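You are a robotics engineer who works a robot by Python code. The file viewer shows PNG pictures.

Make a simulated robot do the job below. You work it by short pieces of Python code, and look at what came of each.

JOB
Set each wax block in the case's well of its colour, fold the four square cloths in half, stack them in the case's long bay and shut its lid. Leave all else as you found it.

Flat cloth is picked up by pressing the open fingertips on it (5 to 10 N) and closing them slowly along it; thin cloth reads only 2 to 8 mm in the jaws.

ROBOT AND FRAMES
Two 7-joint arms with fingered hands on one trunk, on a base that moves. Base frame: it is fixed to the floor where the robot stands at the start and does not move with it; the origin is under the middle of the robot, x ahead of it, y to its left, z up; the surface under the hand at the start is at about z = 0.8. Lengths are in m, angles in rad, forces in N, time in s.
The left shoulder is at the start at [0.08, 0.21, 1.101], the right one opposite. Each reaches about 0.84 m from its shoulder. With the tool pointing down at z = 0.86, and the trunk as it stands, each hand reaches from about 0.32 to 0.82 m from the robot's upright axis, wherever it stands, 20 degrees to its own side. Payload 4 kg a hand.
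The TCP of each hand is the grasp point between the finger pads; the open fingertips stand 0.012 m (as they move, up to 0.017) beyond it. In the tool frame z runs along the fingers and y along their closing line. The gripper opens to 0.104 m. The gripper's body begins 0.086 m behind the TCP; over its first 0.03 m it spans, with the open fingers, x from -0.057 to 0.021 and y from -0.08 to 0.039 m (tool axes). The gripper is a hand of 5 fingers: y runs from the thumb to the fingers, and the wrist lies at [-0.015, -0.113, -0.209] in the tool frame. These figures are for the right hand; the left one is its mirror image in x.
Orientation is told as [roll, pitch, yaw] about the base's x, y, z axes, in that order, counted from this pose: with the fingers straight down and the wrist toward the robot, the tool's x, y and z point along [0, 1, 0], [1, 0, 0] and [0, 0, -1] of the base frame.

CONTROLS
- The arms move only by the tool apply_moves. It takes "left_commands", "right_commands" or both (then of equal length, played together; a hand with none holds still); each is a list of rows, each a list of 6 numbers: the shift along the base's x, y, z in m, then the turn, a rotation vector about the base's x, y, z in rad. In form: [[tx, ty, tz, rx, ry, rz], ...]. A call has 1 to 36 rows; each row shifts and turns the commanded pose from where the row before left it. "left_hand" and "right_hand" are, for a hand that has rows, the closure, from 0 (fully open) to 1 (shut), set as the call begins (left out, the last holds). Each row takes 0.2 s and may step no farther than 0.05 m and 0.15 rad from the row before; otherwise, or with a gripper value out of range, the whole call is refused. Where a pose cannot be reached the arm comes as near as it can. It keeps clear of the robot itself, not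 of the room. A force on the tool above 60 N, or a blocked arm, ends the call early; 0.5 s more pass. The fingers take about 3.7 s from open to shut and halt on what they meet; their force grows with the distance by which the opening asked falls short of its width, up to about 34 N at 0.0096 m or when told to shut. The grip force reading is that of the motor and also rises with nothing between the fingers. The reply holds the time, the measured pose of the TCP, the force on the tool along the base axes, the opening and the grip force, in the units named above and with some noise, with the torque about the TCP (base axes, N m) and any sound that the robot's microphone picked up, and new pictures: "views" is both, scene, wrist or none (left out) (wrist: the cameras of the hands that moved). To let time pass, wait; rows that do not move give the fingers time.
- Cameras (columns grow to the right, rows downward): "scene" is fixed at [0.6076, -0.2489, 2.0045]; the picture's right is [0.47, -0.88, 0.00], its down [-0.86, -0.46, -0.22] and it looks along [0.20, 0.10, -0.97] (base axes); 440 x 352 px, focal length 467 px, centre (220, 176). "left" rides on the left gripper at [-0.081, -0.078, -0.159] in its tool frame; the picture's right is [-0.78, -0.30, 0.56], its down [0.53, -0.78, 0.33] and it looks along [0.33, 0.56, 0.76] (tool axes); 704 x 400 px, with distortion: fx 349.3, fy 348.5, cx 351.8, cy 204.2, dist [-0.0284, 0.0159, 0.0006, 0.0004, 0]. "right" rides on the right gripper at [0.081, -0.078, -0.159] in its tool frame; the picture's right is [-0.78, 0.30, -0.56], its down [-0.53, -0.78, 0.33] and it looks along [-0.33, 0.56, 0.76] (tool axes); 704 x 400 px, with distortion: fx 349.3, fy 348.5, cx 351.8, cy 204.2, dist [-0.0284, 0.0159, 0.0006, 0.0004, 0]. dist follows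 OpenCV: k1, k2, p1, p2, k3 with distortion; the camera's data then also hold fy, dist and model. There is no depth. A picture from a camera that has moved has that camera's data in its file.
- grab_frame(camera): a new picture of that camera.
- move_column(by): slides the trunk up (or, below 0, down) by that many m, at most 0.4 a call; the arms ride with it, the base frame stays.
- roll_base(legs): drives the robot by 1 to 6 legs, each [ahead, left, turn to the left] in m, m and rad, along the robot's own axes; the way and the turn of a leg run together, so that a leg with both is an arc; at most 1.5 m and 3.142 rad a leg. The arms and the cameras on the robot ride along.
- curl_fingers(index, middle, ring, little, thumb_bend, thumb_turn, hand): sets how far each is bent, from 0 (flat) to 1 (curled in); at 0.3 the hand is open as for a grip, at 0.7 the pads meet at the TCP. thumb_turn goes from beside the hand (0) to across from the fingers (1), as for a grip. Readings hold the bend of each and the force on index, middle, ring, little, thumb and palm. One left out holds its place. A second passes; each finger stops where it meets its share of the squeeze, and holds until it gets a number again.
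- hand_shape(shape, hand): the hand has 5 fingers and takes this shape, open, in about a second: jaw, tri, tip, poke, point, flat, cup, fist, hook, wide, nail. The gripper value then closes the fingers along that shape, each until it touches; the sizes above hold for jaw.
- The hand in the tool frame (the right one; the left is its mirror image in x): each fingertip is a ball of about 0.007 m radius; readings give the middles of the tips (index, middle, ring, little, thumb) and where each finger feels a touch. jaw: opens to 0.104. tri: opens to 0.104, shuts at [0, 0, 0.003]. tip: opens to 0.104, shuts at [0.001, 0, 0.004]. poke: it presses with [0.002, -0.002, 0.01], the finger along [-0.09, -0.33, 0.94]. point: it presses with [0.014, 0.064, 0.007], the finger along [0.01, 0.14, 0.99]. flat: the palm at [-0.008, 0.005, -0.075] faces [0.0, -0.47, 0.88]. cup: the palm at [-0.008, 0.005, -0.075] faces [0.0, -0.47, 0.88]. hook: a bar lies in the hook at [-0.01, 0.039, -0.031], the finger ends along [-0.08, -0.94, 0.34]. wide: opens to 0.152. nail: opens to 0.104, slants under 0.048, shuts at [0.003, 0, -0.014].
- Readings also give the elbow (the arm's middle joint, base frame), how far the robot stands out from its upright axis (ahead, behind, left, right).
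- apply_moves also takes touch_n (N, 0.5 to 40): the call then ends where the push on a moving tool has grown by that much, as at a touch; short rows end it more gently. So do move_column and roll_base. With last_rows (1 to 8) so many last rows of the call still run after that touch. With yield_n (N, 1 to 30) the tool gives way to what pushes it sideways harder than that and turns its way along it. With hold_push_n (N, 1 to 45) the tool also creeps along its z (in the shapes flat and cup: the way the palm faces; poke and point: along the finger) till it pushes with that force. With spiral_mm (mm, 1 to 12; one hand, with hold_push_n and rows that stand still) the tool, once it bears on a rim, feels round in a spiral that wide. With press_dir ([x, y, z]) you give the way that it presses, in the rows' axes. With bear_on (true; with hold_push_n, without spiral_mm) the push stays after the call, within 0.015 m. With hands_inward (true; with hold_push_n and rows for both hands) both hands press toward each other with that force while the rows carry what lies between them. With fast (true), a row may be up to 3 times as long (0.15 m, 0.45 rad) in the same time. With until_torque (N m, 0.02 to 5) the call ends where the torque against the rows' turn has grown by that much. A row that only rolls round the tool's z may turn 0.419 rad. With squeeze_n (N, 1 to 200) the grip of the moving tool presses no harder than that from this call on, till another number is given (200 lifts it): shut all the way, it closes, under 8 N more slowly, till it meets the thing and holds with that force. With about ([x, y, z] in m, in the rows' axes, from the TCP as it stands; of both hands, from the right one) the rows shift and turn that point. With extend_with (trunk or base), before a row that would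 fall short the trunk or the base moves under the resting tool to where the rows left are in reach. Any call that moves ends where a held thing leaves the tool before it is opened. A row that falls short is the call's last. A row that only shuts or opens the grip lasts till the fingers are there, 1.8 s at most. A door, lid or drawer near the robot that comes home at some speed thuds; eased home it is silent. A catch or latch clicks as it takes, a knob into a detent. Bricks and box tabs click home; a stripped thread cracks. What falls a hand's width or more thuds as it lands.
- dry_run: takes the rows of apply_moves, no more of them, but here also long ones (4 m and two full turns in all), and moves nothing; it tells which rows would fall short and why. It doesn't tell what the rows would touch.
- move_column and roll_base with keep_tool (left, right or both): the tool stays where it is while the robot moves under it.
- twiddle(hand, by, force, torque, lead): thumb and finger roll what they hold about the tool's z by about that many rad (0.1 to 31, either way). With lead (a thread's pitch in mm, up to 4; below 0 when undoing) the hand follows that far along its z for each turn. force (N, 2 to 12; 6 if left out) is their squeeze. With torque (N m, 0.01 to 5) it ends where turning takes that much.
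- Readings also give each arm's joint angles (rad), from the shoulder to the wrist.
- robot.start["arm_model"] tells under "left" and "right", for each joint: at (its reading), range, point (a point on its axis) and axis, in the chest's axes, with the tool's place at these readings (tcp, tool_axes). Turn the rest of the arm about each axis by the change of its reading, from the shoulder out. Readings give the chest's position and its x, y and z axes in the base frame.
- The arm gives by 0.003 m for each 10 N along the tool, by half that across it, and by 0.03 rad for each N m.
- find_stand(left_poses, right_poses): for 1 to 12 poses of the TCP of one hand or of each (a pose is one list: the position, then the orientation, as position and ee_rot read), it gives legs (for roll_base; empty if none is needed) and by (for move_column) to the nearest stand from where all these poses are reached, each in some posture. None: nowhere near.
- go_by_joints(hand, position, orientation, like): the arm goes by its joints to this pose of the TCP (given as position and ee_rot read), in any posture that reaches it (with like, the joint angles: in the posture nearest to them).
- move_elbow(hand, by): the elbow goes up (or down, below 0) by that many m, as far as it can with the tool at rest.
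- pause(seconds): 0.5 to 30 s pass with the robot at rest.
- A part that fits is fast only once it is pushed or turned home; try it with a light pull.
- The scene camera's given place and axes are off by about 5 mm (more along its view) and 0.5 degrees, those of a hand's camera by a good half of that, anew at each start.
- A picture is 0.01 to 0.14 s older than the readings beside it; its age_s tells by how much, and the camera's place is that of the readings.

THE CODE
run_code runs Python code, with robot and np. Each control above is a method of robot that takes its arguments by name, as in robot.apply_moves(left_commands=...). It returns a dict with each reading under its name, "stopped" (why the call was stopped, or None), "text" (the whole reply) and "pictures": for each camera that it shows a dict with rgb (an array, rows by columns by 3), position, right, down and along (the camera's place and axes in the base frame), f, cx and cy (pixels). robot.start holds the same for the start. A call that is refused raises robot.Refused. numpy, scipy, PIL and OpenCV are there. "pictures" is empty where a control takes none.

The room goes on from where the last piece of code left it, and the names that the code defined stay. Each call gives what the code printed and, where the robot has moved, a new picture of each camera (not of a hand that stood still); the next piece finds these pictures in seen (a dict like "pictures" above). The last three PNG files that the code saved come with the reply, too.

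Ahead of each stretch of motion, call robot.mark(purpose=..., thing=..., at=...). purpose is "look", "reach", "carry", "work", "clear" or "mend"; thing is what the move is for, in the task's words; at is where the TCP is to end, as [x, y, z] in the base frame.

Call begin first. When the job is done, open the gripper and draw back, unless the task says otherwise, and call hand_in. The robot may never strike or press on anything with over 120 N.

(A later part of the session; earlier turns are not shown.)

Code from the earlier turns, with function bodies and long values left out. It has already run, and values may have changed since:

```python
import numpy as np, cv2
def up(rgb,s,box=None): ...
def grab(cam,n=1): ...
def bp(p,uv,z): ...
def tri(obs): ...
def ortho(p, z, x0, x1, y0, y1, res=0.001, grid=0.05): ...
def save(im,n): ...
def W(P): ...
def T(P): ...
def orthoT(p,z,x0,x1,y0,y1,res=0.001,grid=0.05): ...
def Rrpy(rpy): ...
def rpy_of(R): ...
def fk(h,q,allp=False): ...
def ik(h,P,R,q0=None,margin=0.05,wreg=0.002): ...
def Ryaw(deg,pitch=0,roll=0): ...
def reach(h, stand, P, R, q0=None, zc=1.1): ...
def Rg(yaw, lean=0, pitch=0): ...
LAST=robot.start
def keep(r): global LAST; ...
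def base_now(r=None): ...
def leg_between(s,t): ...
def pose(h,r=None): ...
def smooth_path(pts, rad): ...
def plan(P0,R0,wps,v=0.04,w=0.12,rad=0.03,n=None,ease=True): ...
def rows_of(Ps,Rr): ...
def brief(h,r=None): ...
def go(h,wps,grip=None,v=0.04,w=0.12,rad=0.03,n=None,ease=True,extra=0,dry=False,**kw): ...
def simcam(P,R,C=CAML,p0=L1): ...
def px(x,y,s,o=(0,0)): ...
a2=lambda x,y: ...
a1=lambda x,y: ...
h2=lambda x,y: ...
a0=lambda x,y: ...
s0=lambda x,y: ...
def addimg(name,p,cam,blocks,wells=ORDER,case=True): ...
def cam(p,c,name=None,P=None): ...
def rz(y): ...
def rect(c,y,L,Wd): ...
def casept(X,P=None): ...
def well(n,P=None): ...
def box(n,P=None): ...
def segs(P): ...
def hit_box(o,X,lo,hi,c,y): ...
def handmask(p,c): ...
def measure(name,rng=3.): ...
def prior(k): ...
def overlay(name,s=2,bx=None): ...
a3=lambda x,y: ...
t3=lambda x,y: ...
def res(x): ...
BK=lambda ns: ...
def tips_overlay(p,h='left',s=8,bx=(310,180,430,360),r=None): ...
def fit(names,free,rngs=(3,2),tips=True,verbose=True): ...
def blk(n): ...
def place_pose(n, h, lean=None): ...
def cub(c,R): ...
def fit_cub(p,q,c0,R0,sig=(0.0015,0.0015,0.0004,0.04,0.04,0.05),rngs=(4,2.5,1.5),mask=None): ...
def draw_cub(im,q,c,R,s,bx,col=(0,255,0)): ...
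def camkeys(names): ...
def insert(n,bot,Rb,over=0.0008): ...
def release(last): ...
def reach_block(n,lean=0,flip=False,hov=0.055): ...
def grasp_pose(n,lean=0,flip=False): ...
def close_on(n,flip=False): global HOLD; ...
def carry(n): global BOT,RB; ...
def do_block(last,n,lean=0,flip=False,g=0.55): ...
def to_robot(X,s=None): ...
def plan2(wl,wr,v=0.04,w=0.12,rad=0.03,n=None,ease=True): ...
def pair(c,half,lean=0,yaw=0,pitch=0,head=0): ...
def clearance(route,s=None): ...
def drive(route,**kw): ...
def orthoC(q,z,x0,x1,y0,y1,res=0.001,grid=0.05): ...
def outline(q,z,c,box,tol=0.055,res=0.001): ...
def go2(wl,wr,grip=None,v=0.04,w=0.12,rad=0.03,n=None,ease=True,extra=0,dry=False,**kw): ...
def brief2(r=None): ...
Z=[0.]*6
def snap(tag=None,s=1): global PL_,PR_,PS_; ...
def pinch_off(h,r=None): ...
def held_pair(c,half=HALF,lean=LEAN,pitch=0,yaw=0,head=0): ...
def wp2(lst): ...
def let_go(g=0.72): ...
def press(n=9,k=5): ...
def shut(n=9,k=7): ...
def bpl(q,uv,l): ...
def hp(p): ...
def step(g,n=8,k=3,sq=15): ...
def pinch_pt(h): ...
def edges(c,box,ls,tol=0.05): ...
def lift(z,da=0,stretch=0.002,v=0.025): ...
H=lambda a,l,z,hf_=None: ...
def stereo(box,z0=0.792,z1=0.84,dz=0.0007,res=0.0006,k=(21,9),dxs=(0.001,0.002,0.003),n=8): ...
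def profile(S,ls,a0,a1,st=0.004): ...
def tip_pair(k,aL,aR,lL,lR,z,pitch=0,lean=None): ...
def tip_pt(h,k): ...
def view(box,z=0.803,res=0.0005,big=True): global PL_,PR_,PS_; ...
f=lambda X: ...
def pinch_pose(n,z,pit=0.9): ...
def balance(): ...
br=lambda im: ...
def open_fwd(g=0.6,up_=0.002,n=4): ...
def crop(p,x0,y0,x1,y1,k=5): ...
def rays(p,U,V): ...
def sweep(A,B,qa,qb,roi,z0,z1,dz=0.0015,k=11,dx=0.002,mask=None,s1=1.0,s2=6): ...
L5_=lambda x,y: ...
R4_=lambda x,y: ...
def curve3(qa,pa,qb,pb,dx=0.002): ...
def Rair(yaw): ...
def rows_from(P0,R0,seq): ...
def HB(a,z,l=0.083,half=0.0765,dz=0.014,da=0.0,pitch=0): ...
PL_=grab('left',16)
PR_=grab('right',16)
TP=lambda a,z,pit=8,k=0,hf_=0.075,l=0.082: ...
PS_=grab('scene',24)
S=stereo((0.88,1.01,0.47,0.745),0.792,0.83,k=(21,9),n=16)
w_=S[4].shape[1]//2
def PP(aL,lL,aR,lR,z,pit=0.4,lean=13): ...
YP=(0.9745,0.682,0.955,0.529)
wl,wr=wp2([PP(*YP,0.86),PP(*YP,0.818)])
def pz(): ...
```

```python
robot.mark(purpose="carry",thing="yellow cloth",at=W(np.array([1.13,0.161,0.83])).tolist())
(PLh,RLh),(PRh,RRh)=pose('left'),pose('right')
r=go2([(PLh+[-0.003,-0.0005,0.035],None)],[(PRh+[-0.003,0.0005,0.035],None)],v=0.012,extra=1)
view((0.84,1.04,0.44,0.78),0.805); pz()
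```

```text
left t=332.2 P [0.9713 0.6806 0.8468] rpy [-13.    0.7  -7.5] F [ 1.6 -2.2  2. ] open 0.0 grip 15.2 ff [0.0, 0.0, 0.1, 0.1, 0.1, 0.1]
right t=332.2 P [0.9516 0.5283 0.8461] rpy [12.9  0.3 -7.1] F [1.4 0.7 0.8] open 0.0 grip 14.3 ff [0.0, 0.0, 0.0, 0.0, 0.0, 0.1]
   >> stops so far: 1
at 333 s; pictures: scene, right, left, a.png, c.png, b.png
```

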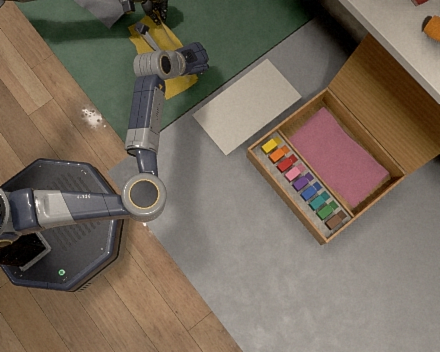

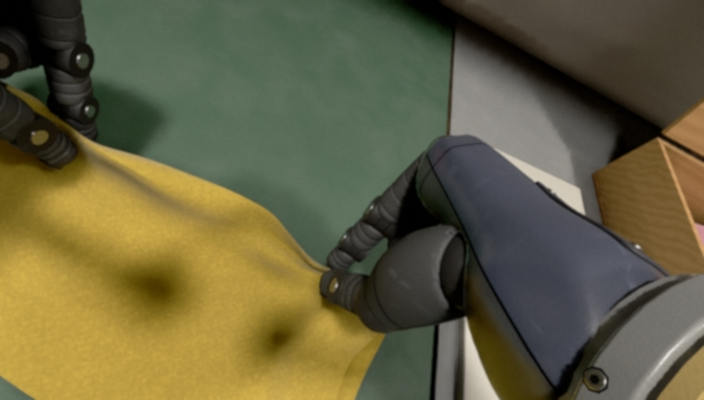

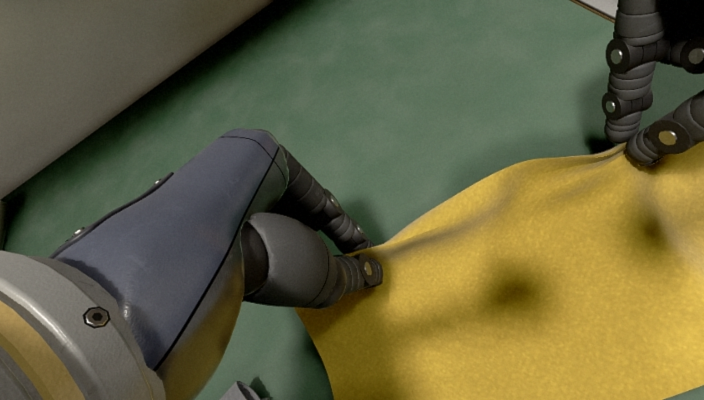

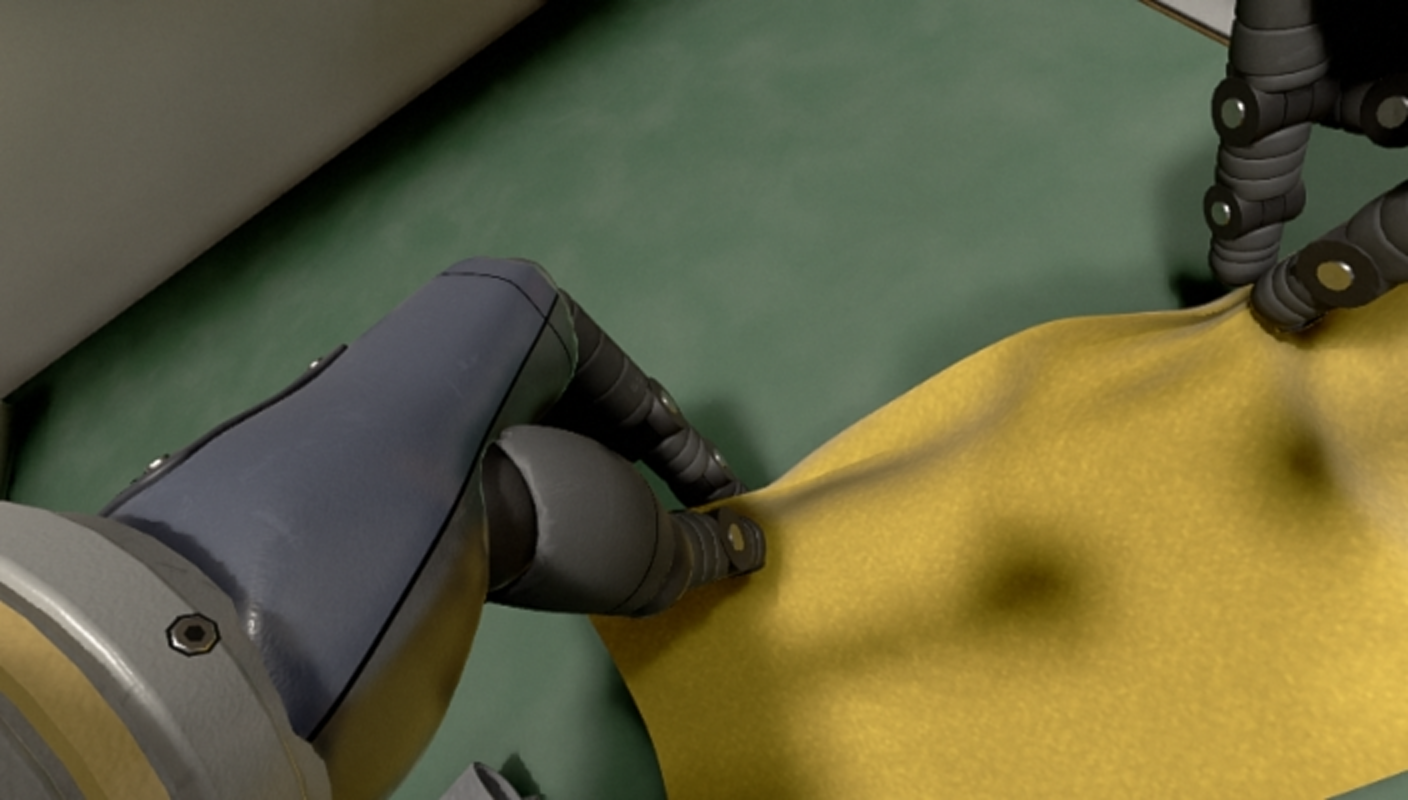

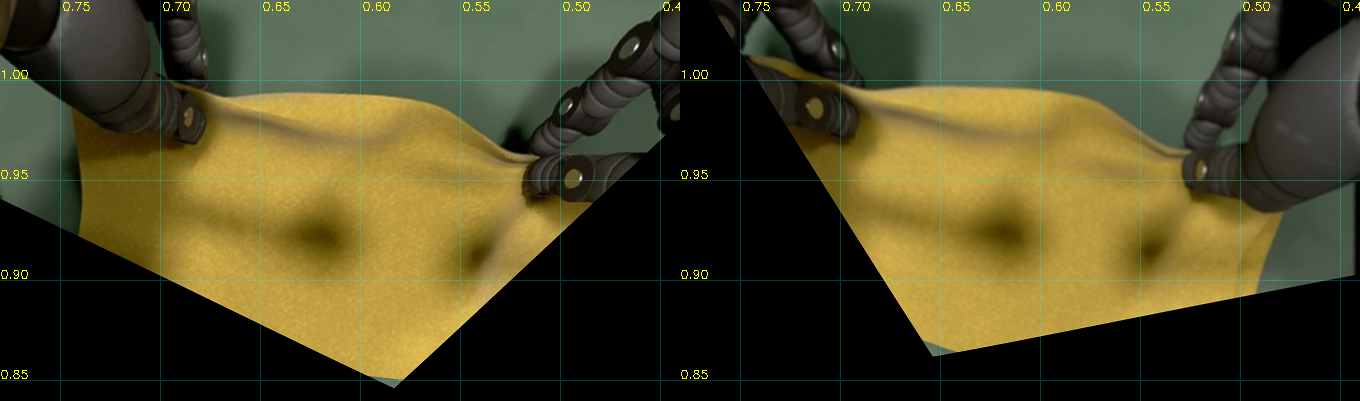

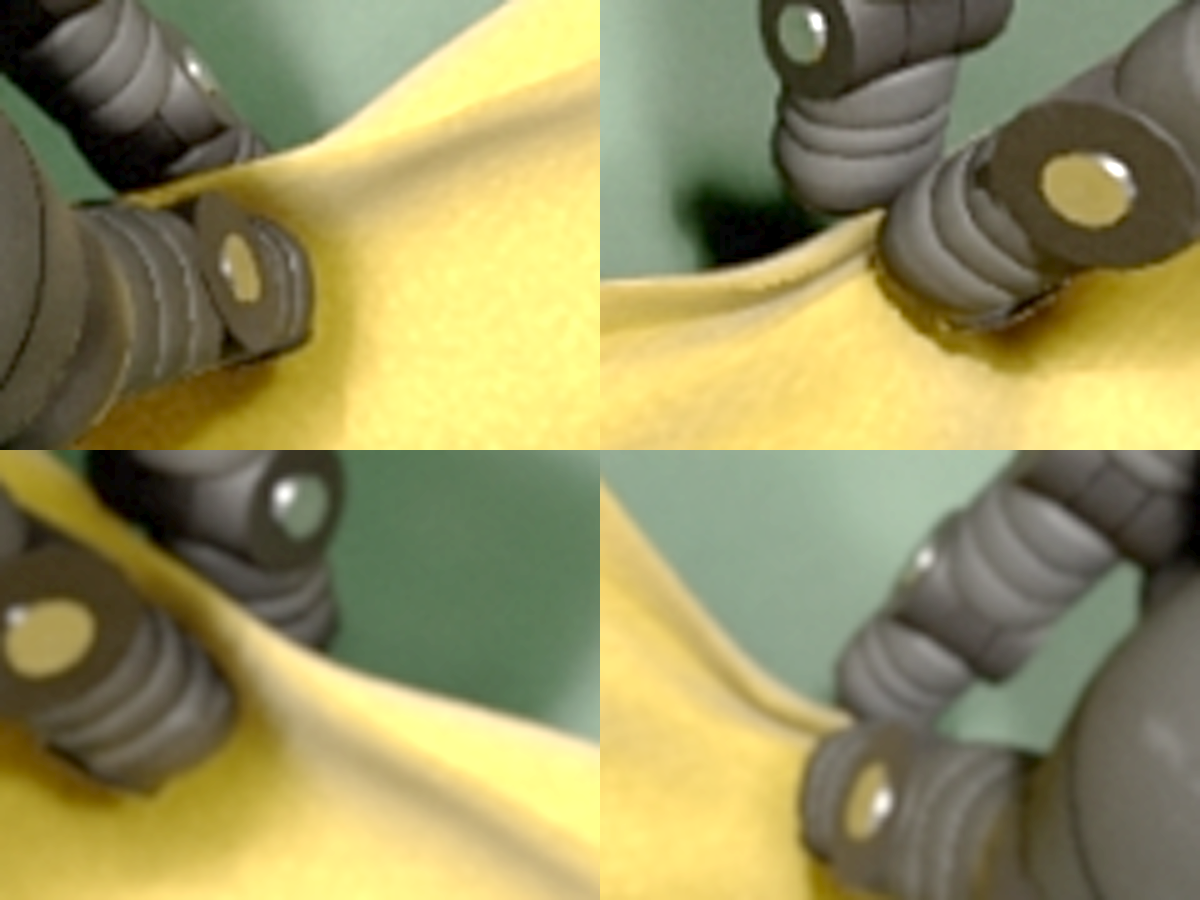

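```python
pl,pr=pinch_pt('left'),pinch_pt('right'); hfY=np.linalg.norm(pl-pr)/2-0.0005; print(hfY)
def HH(a,l,z,half,dz=0,da=0,pitch=0,head=0):
    (PL,RL),(PR,RR)=held_pair([a,l,z],half,13,pitch,0,head); return (PL+[da/2,0,dz/2],RL),(PR-[da/2,0,dz/2],RR)
wl,wr=wp2([HH(0.92,0.607,0.905,hfY,-0.004,head=-6),HH(0.865,0.60,0.957,hfY,-0.008,head=-3),HH(0.80,0.58,0.965,hfY,-0.008)])
r=go2(wl,wr,v=0.018,rad=0.03,extra=1)
view((0.7,0.96,0.42,0.76),0.84); pz()
```

```text
0.07431932551186983
left t=339.9 P [0.8009 0.6561 0.9651] rpy [-13.1  -0.2  -0.2] F [ 1.7 -1.5  2.3] open 0.0 grip 14.7 ff [0.0, 0.1, 0.0, 0.0, 0.0, 0.1]
right t=339.9 P [0.8039 0.5045 0.9714] rpy [13.2  0.  -0.1] F [2.5 2.7 1.3] open 0.0 grip 14.7 ff [0.1, 0.1, 0.0, 0.1, 0.1, 0.0]
   >> stops so far: 1
at 341 s; pictures: scene, right, left, a.png, c.png, b.png
```

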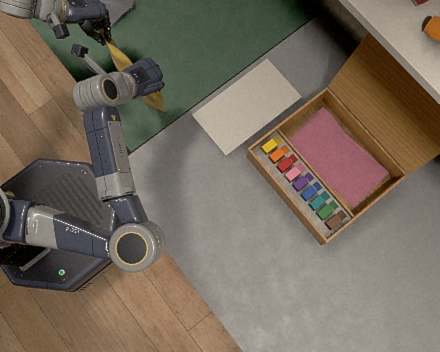

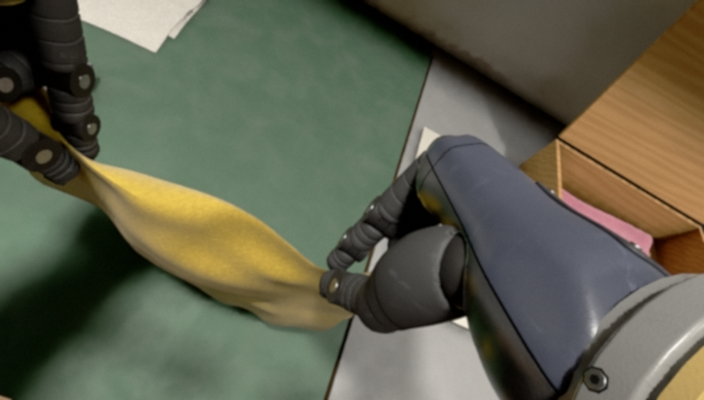

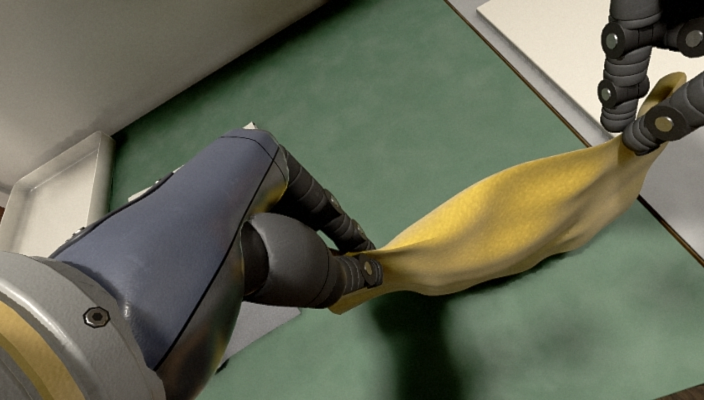

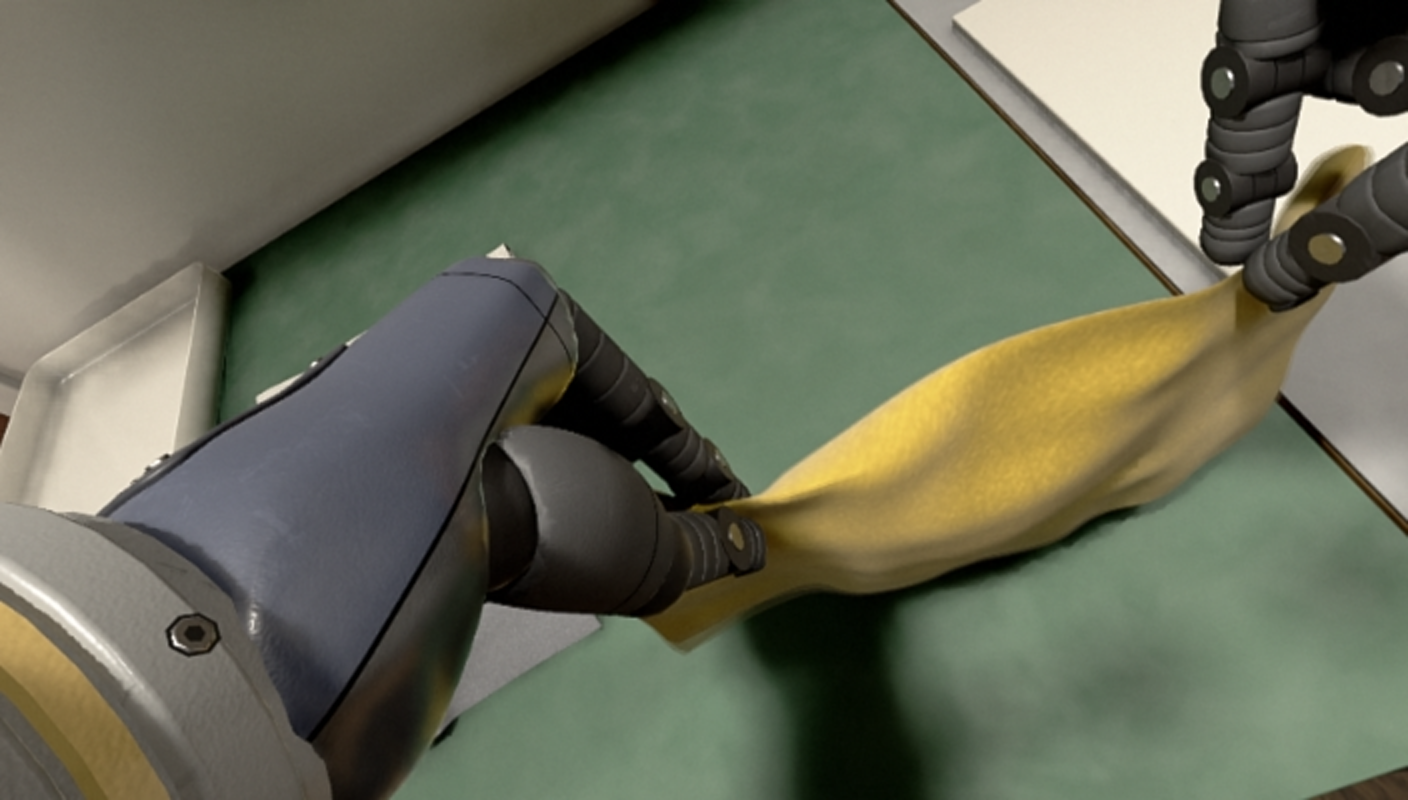

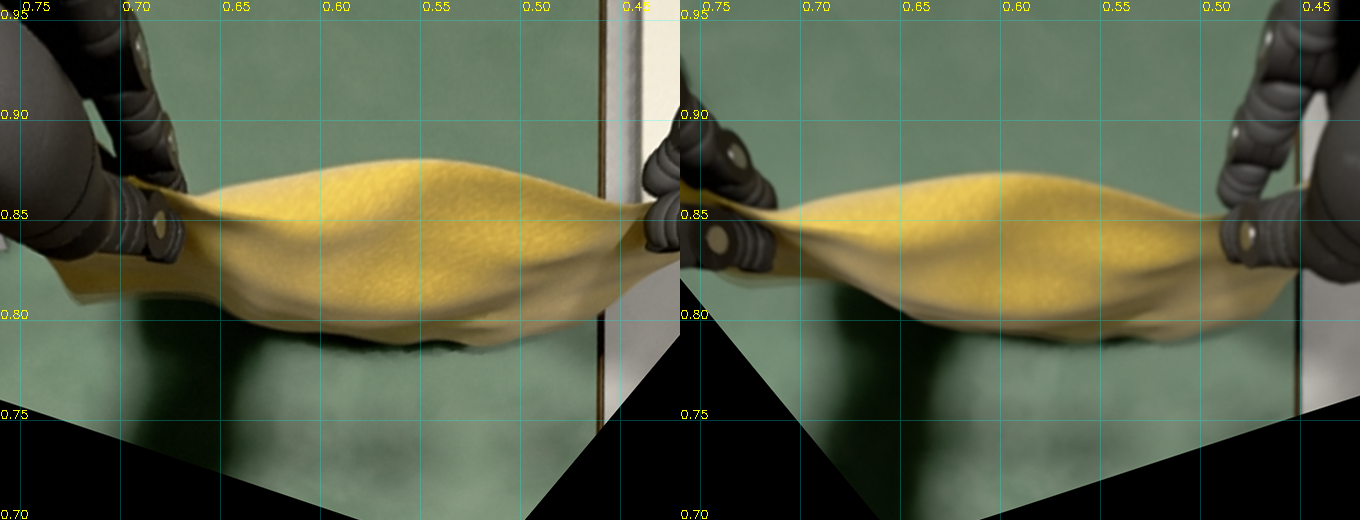

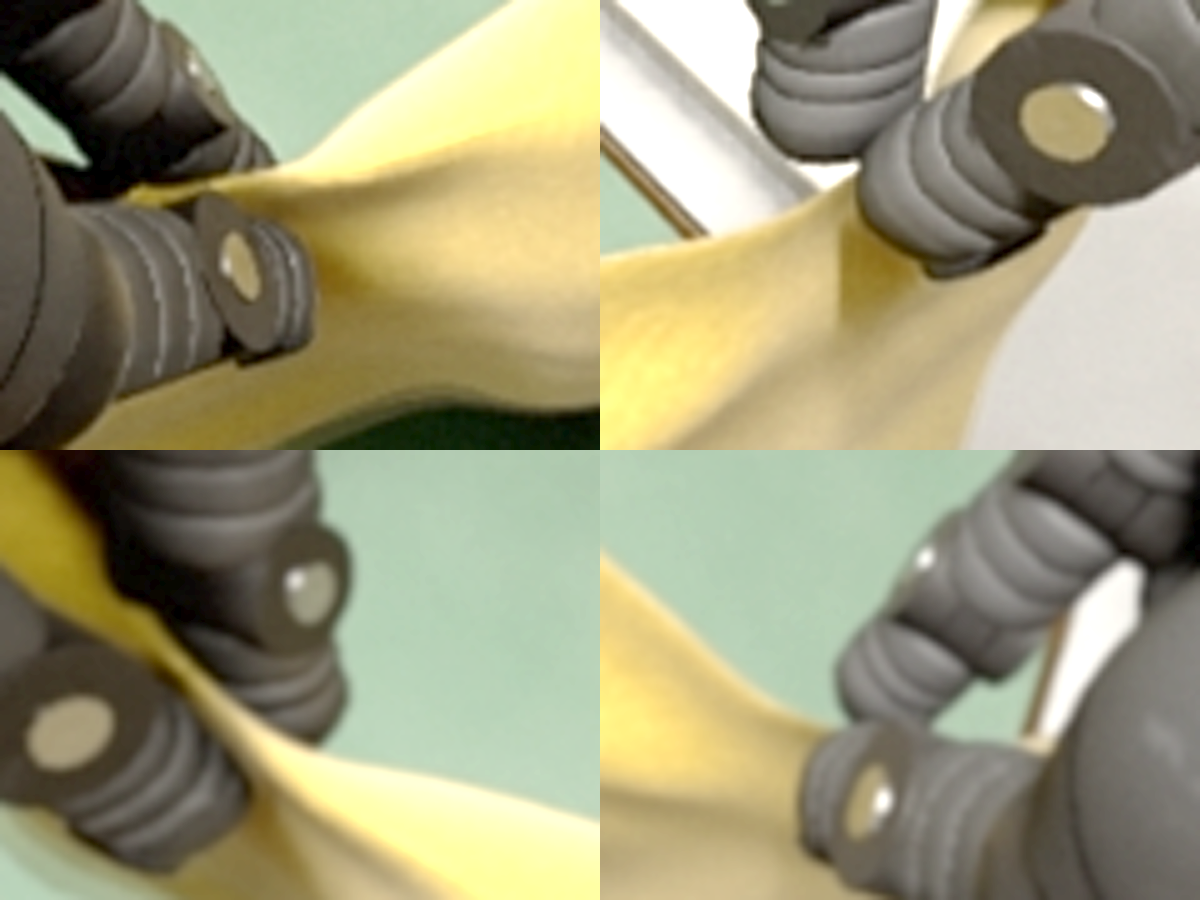

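```python
print(T(np.array(LAST['left_elbow'])),T(np.array(LAST['right_elbow'])),base_now())
r=drive([(0.305,0.25,0),(0.368,0.107,0)]); brief2()
for i in range(2): grab('scene',6)
view((0.78,1.2,-0.09,0.25),0.84); save(br(crop(PS_,200,90,410,290,5)),'b.png')
```

```text
[0.6165 0.9841 1.041 ] [0.5716 0.171  1.114 ] [0.2909 0.6052 0.3682]
clearance 0.055
t 347.4 base [0.3721 0.1192 0.0817] None
left t=347.4 P [0.8824 0.1636 0.9643] rpy [-12.8  -0.1  -0.4] F [ 0.7 -3.  -0.1] open 0.0 grip 15.0 ff [0.0, 0.0, 0.0, 0.1, 0.1, 0.1]
right t=347.4 P [0.8849 0.0117 0.9703] rpy [13.5  0.2 -0.2] F [1.6 1.8 0.6] open 0.0 grip 14.9 ff [0.0, 0.1, 0.0, 0.0, 0.0, 0.0]
   >> stops so far: 1
at 350 s; pictures: scene, right, left, a.png, c.png, b.png
```

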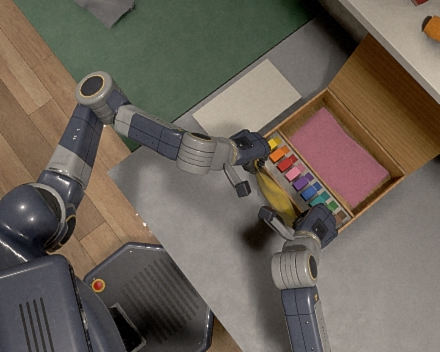

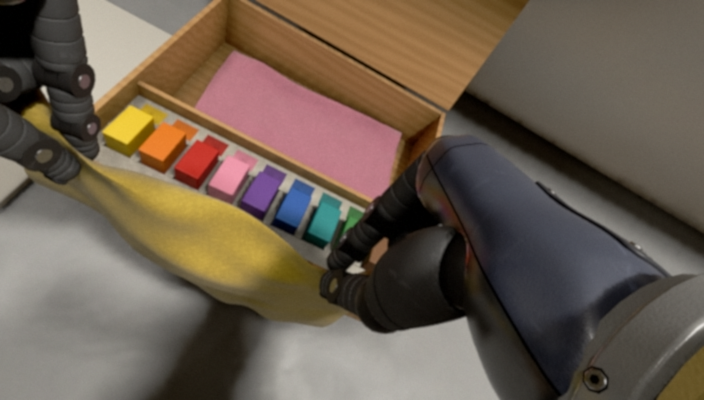

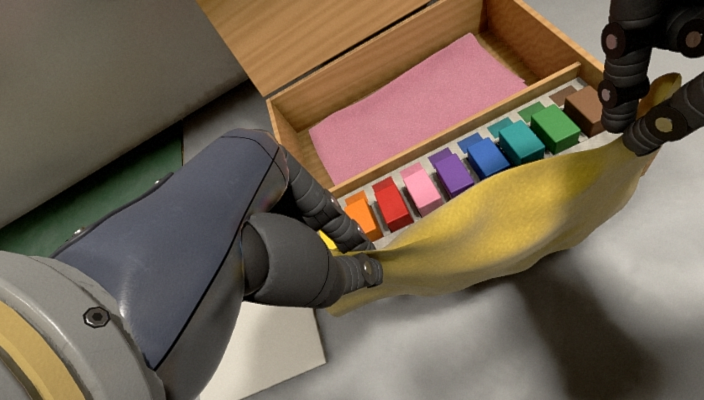

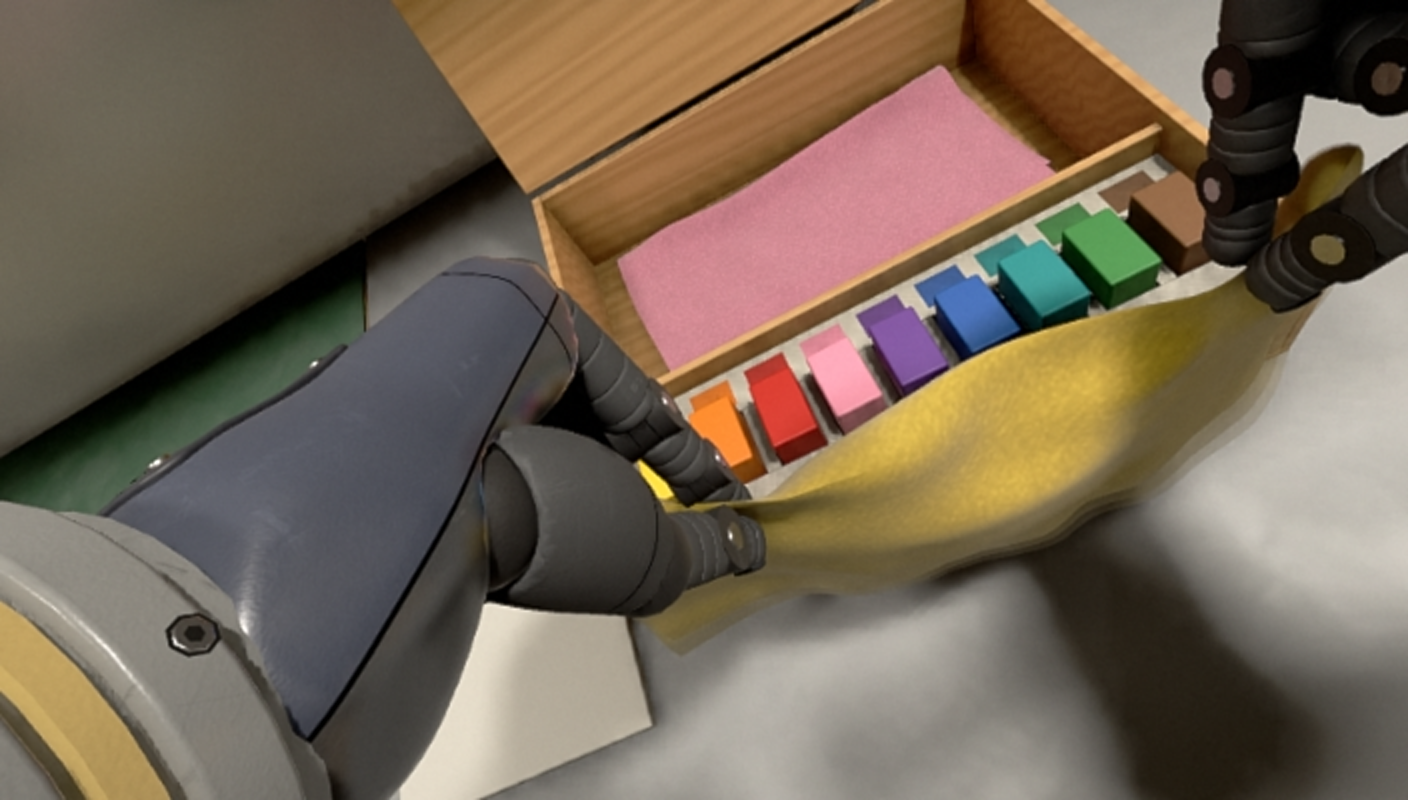

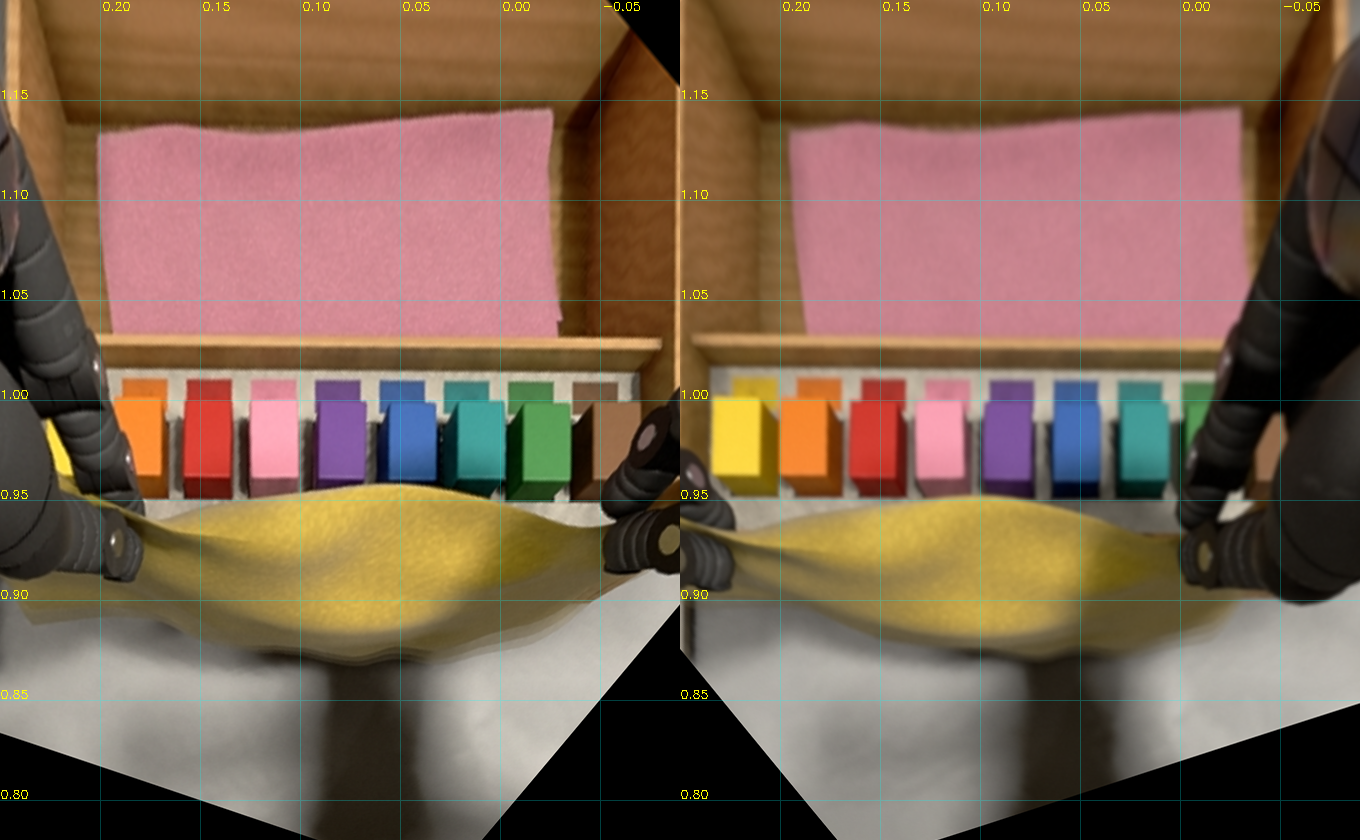

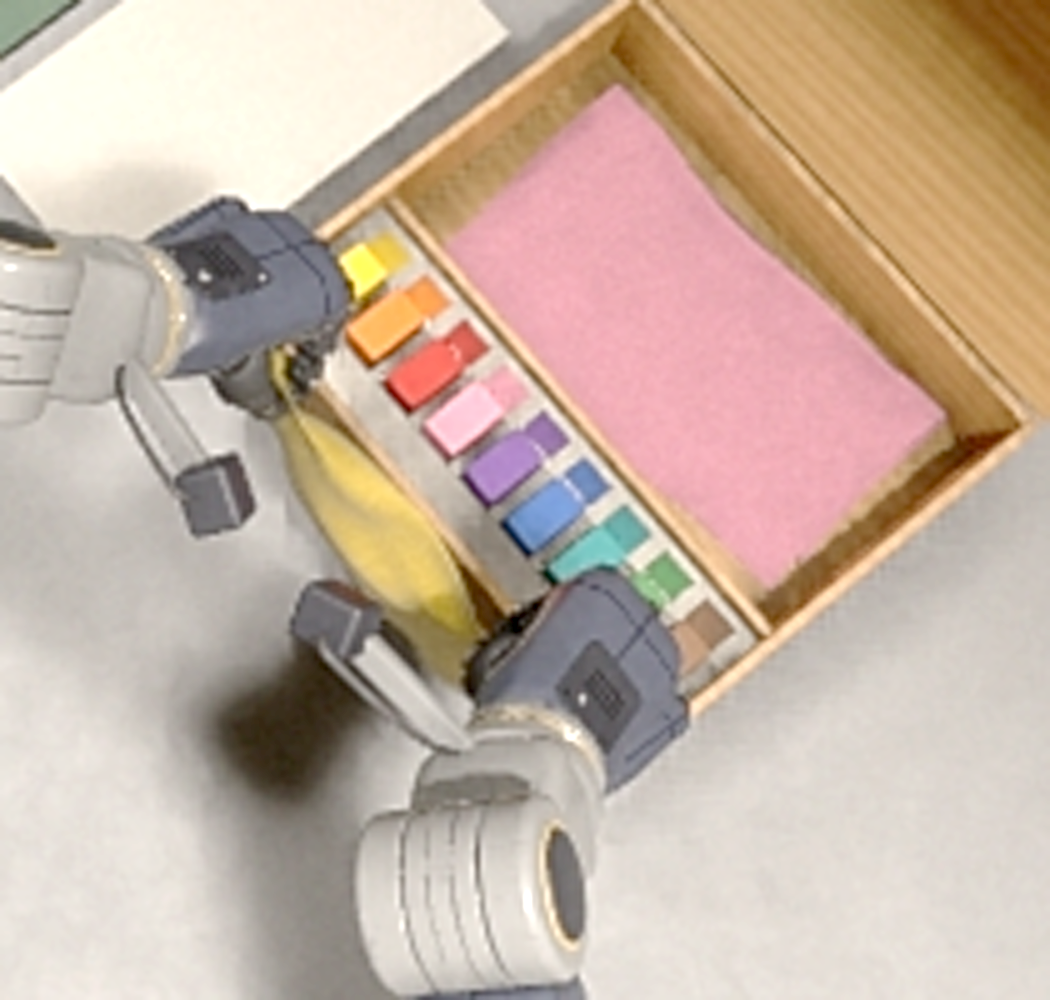

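```python
for i in range(2): grab('scene',6)
PL_=grab('left',10); PR_=grab('right',10); ql,qr=cam(PL_,'left'),cam(PR_,'right')
save(br(np.hstack([crop(PL_,300,230,440,340,5),crop(PL_,564,60,704,230,4)[:550] if False else up(PL_['rgb'][60:170,564:704],5)])),'a.png')
save(br(np.hstack([crop(PR_,0,120,140,230,5),crop(PR_,240,240,380,350,5)])),'b.png')
save(br(crop(PL_,480,130,704,290,6)),'c.png')
print(pinch_pt('left'),pinch_pt('right'))
```

```text
[0.8814 0.1614 0.9601] [0.881  0.0138 0.9669]
at 351 s; pictures: a.png, b.png, c.png
```

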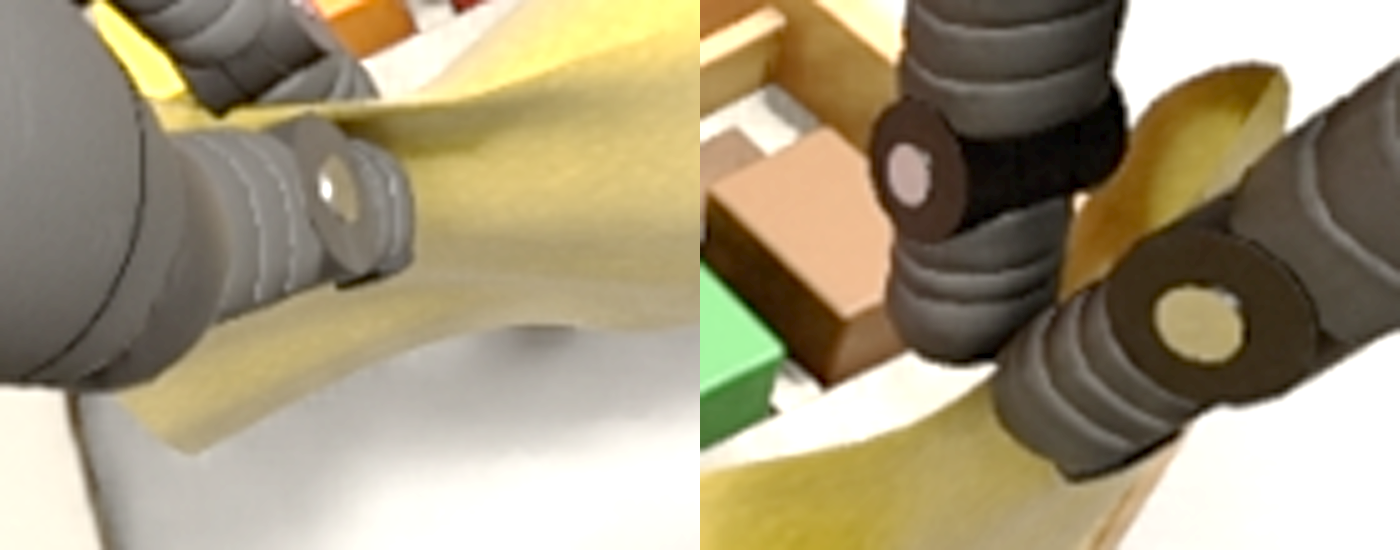

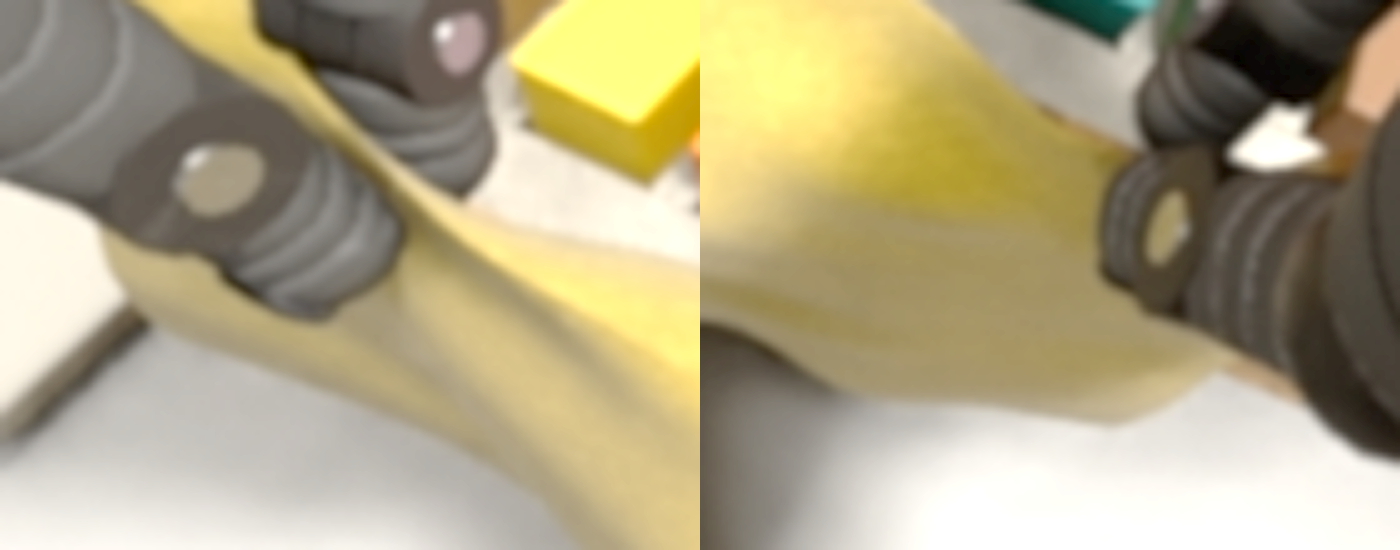

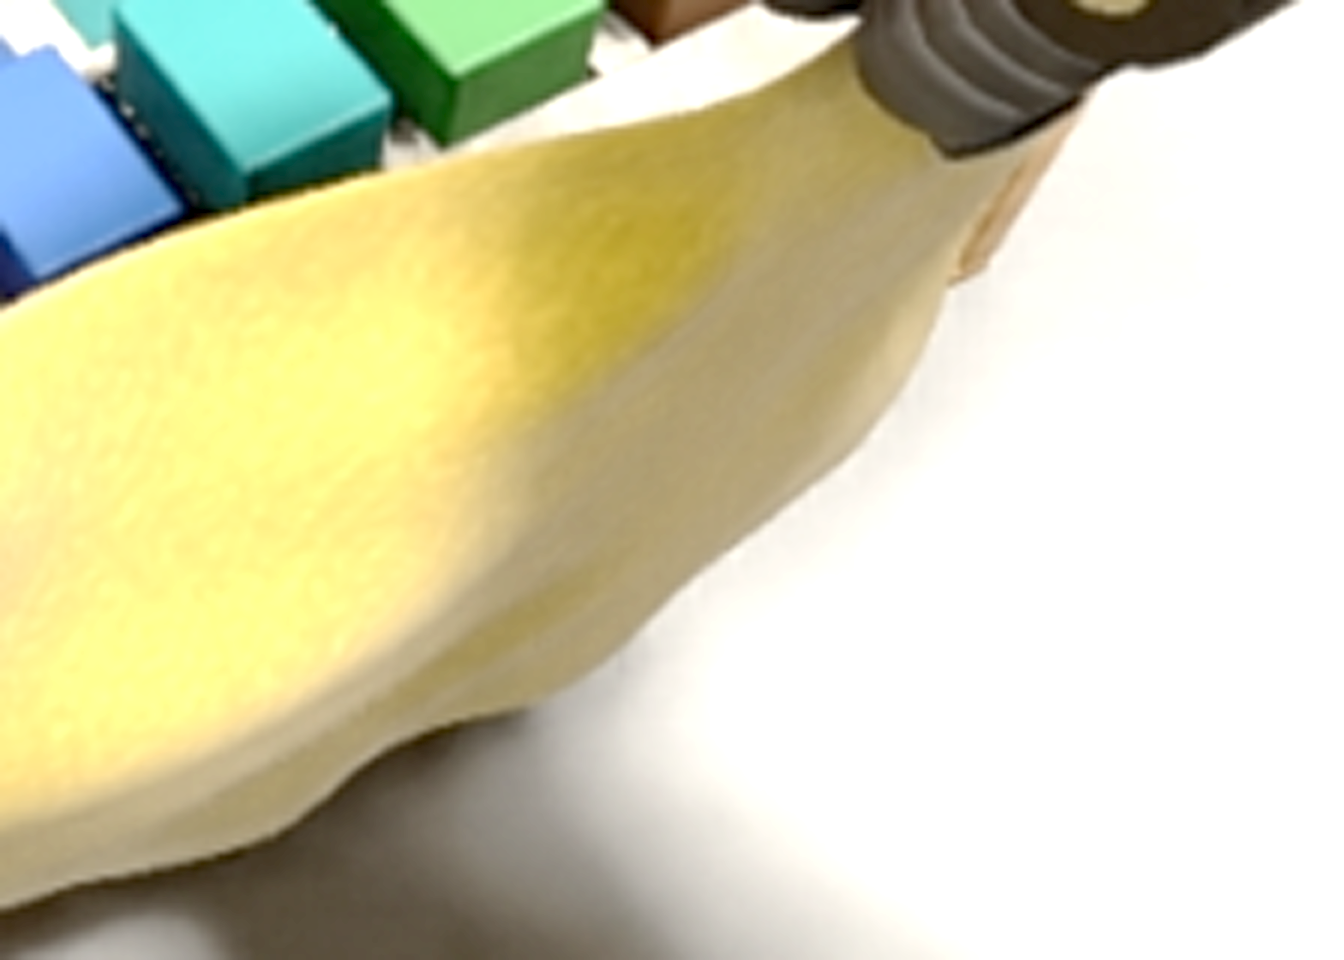

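```python
print(tri([(ql,(338,321)),(qr,(31,186))])); print(tri([(ql,(622,206)),(qr,(323,325))])); print(tri([(ql,(570,247)),(qr,(270,319))]))
print(tri([(ql,(547,254)),(qr,(245,305))]))
```

```text
(array([0.8852, 0.2238, 0.8688]), [array([-0.4, -0.7]), array([-0.4,  0.8])])
(array([ 0.884 , -0.0157,  0.8398]), [array([-0.8, -0.8]), array([-0.2,  0.9])])
(array([0.8772, 0.0267, 0.8152]), [array([-0.2, -0.3]), array([-0.1,  0.3])])
(array([0.8735, 0.0524, 0.8421]), [array([-0.8, -0.9]), array([-0.3,  1. ])])
at 351 s; pictures: none, as the robot has not moved
```

```python
def HD(a,z,da,dz,D=0.150,l=0.084,pitch=0): return HH(a,l,z,np.sqrt(D*D-da*da-dz*dz)/2,dz,da,pitch)
wl,wr=wp2([HD(0.892,0.945,-0.002,-0.022),HD(0.96,0.941,-0.012,-0.018),HD(1.045,0.928,-0.016,-0.014)])
r=go2(wl,wr,v=0.018,rad=0.02,extra=1)
view((0.92,1.2,-0.09,0.25),0.866); save(br(crop(PS_,230,90,410,260,6)),'b.png')
```

```text
left t=353.6 P [1.0366 0.164  0.9258] rpy [-13.1  -0.1   0.1] F [-1.  -2.4  0.3] open 0.0 grip 15.1 ff [0.0, 0.0, 0.0, 0.0, 0.0, 0.1]
right t=353.6 P [1.0554 0.011  0.9396] rpy [12.8 -0.3 -0.2] F [-0.   1.8  1.7] open 0.0 grip 15.2 ff [0.0, 0.0, 0.0, 0.1, 0.0, 0.1]
   >> stops so far: 1
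at 355 s; pictures: scene, right, left, a.png, c.png, b.png
```

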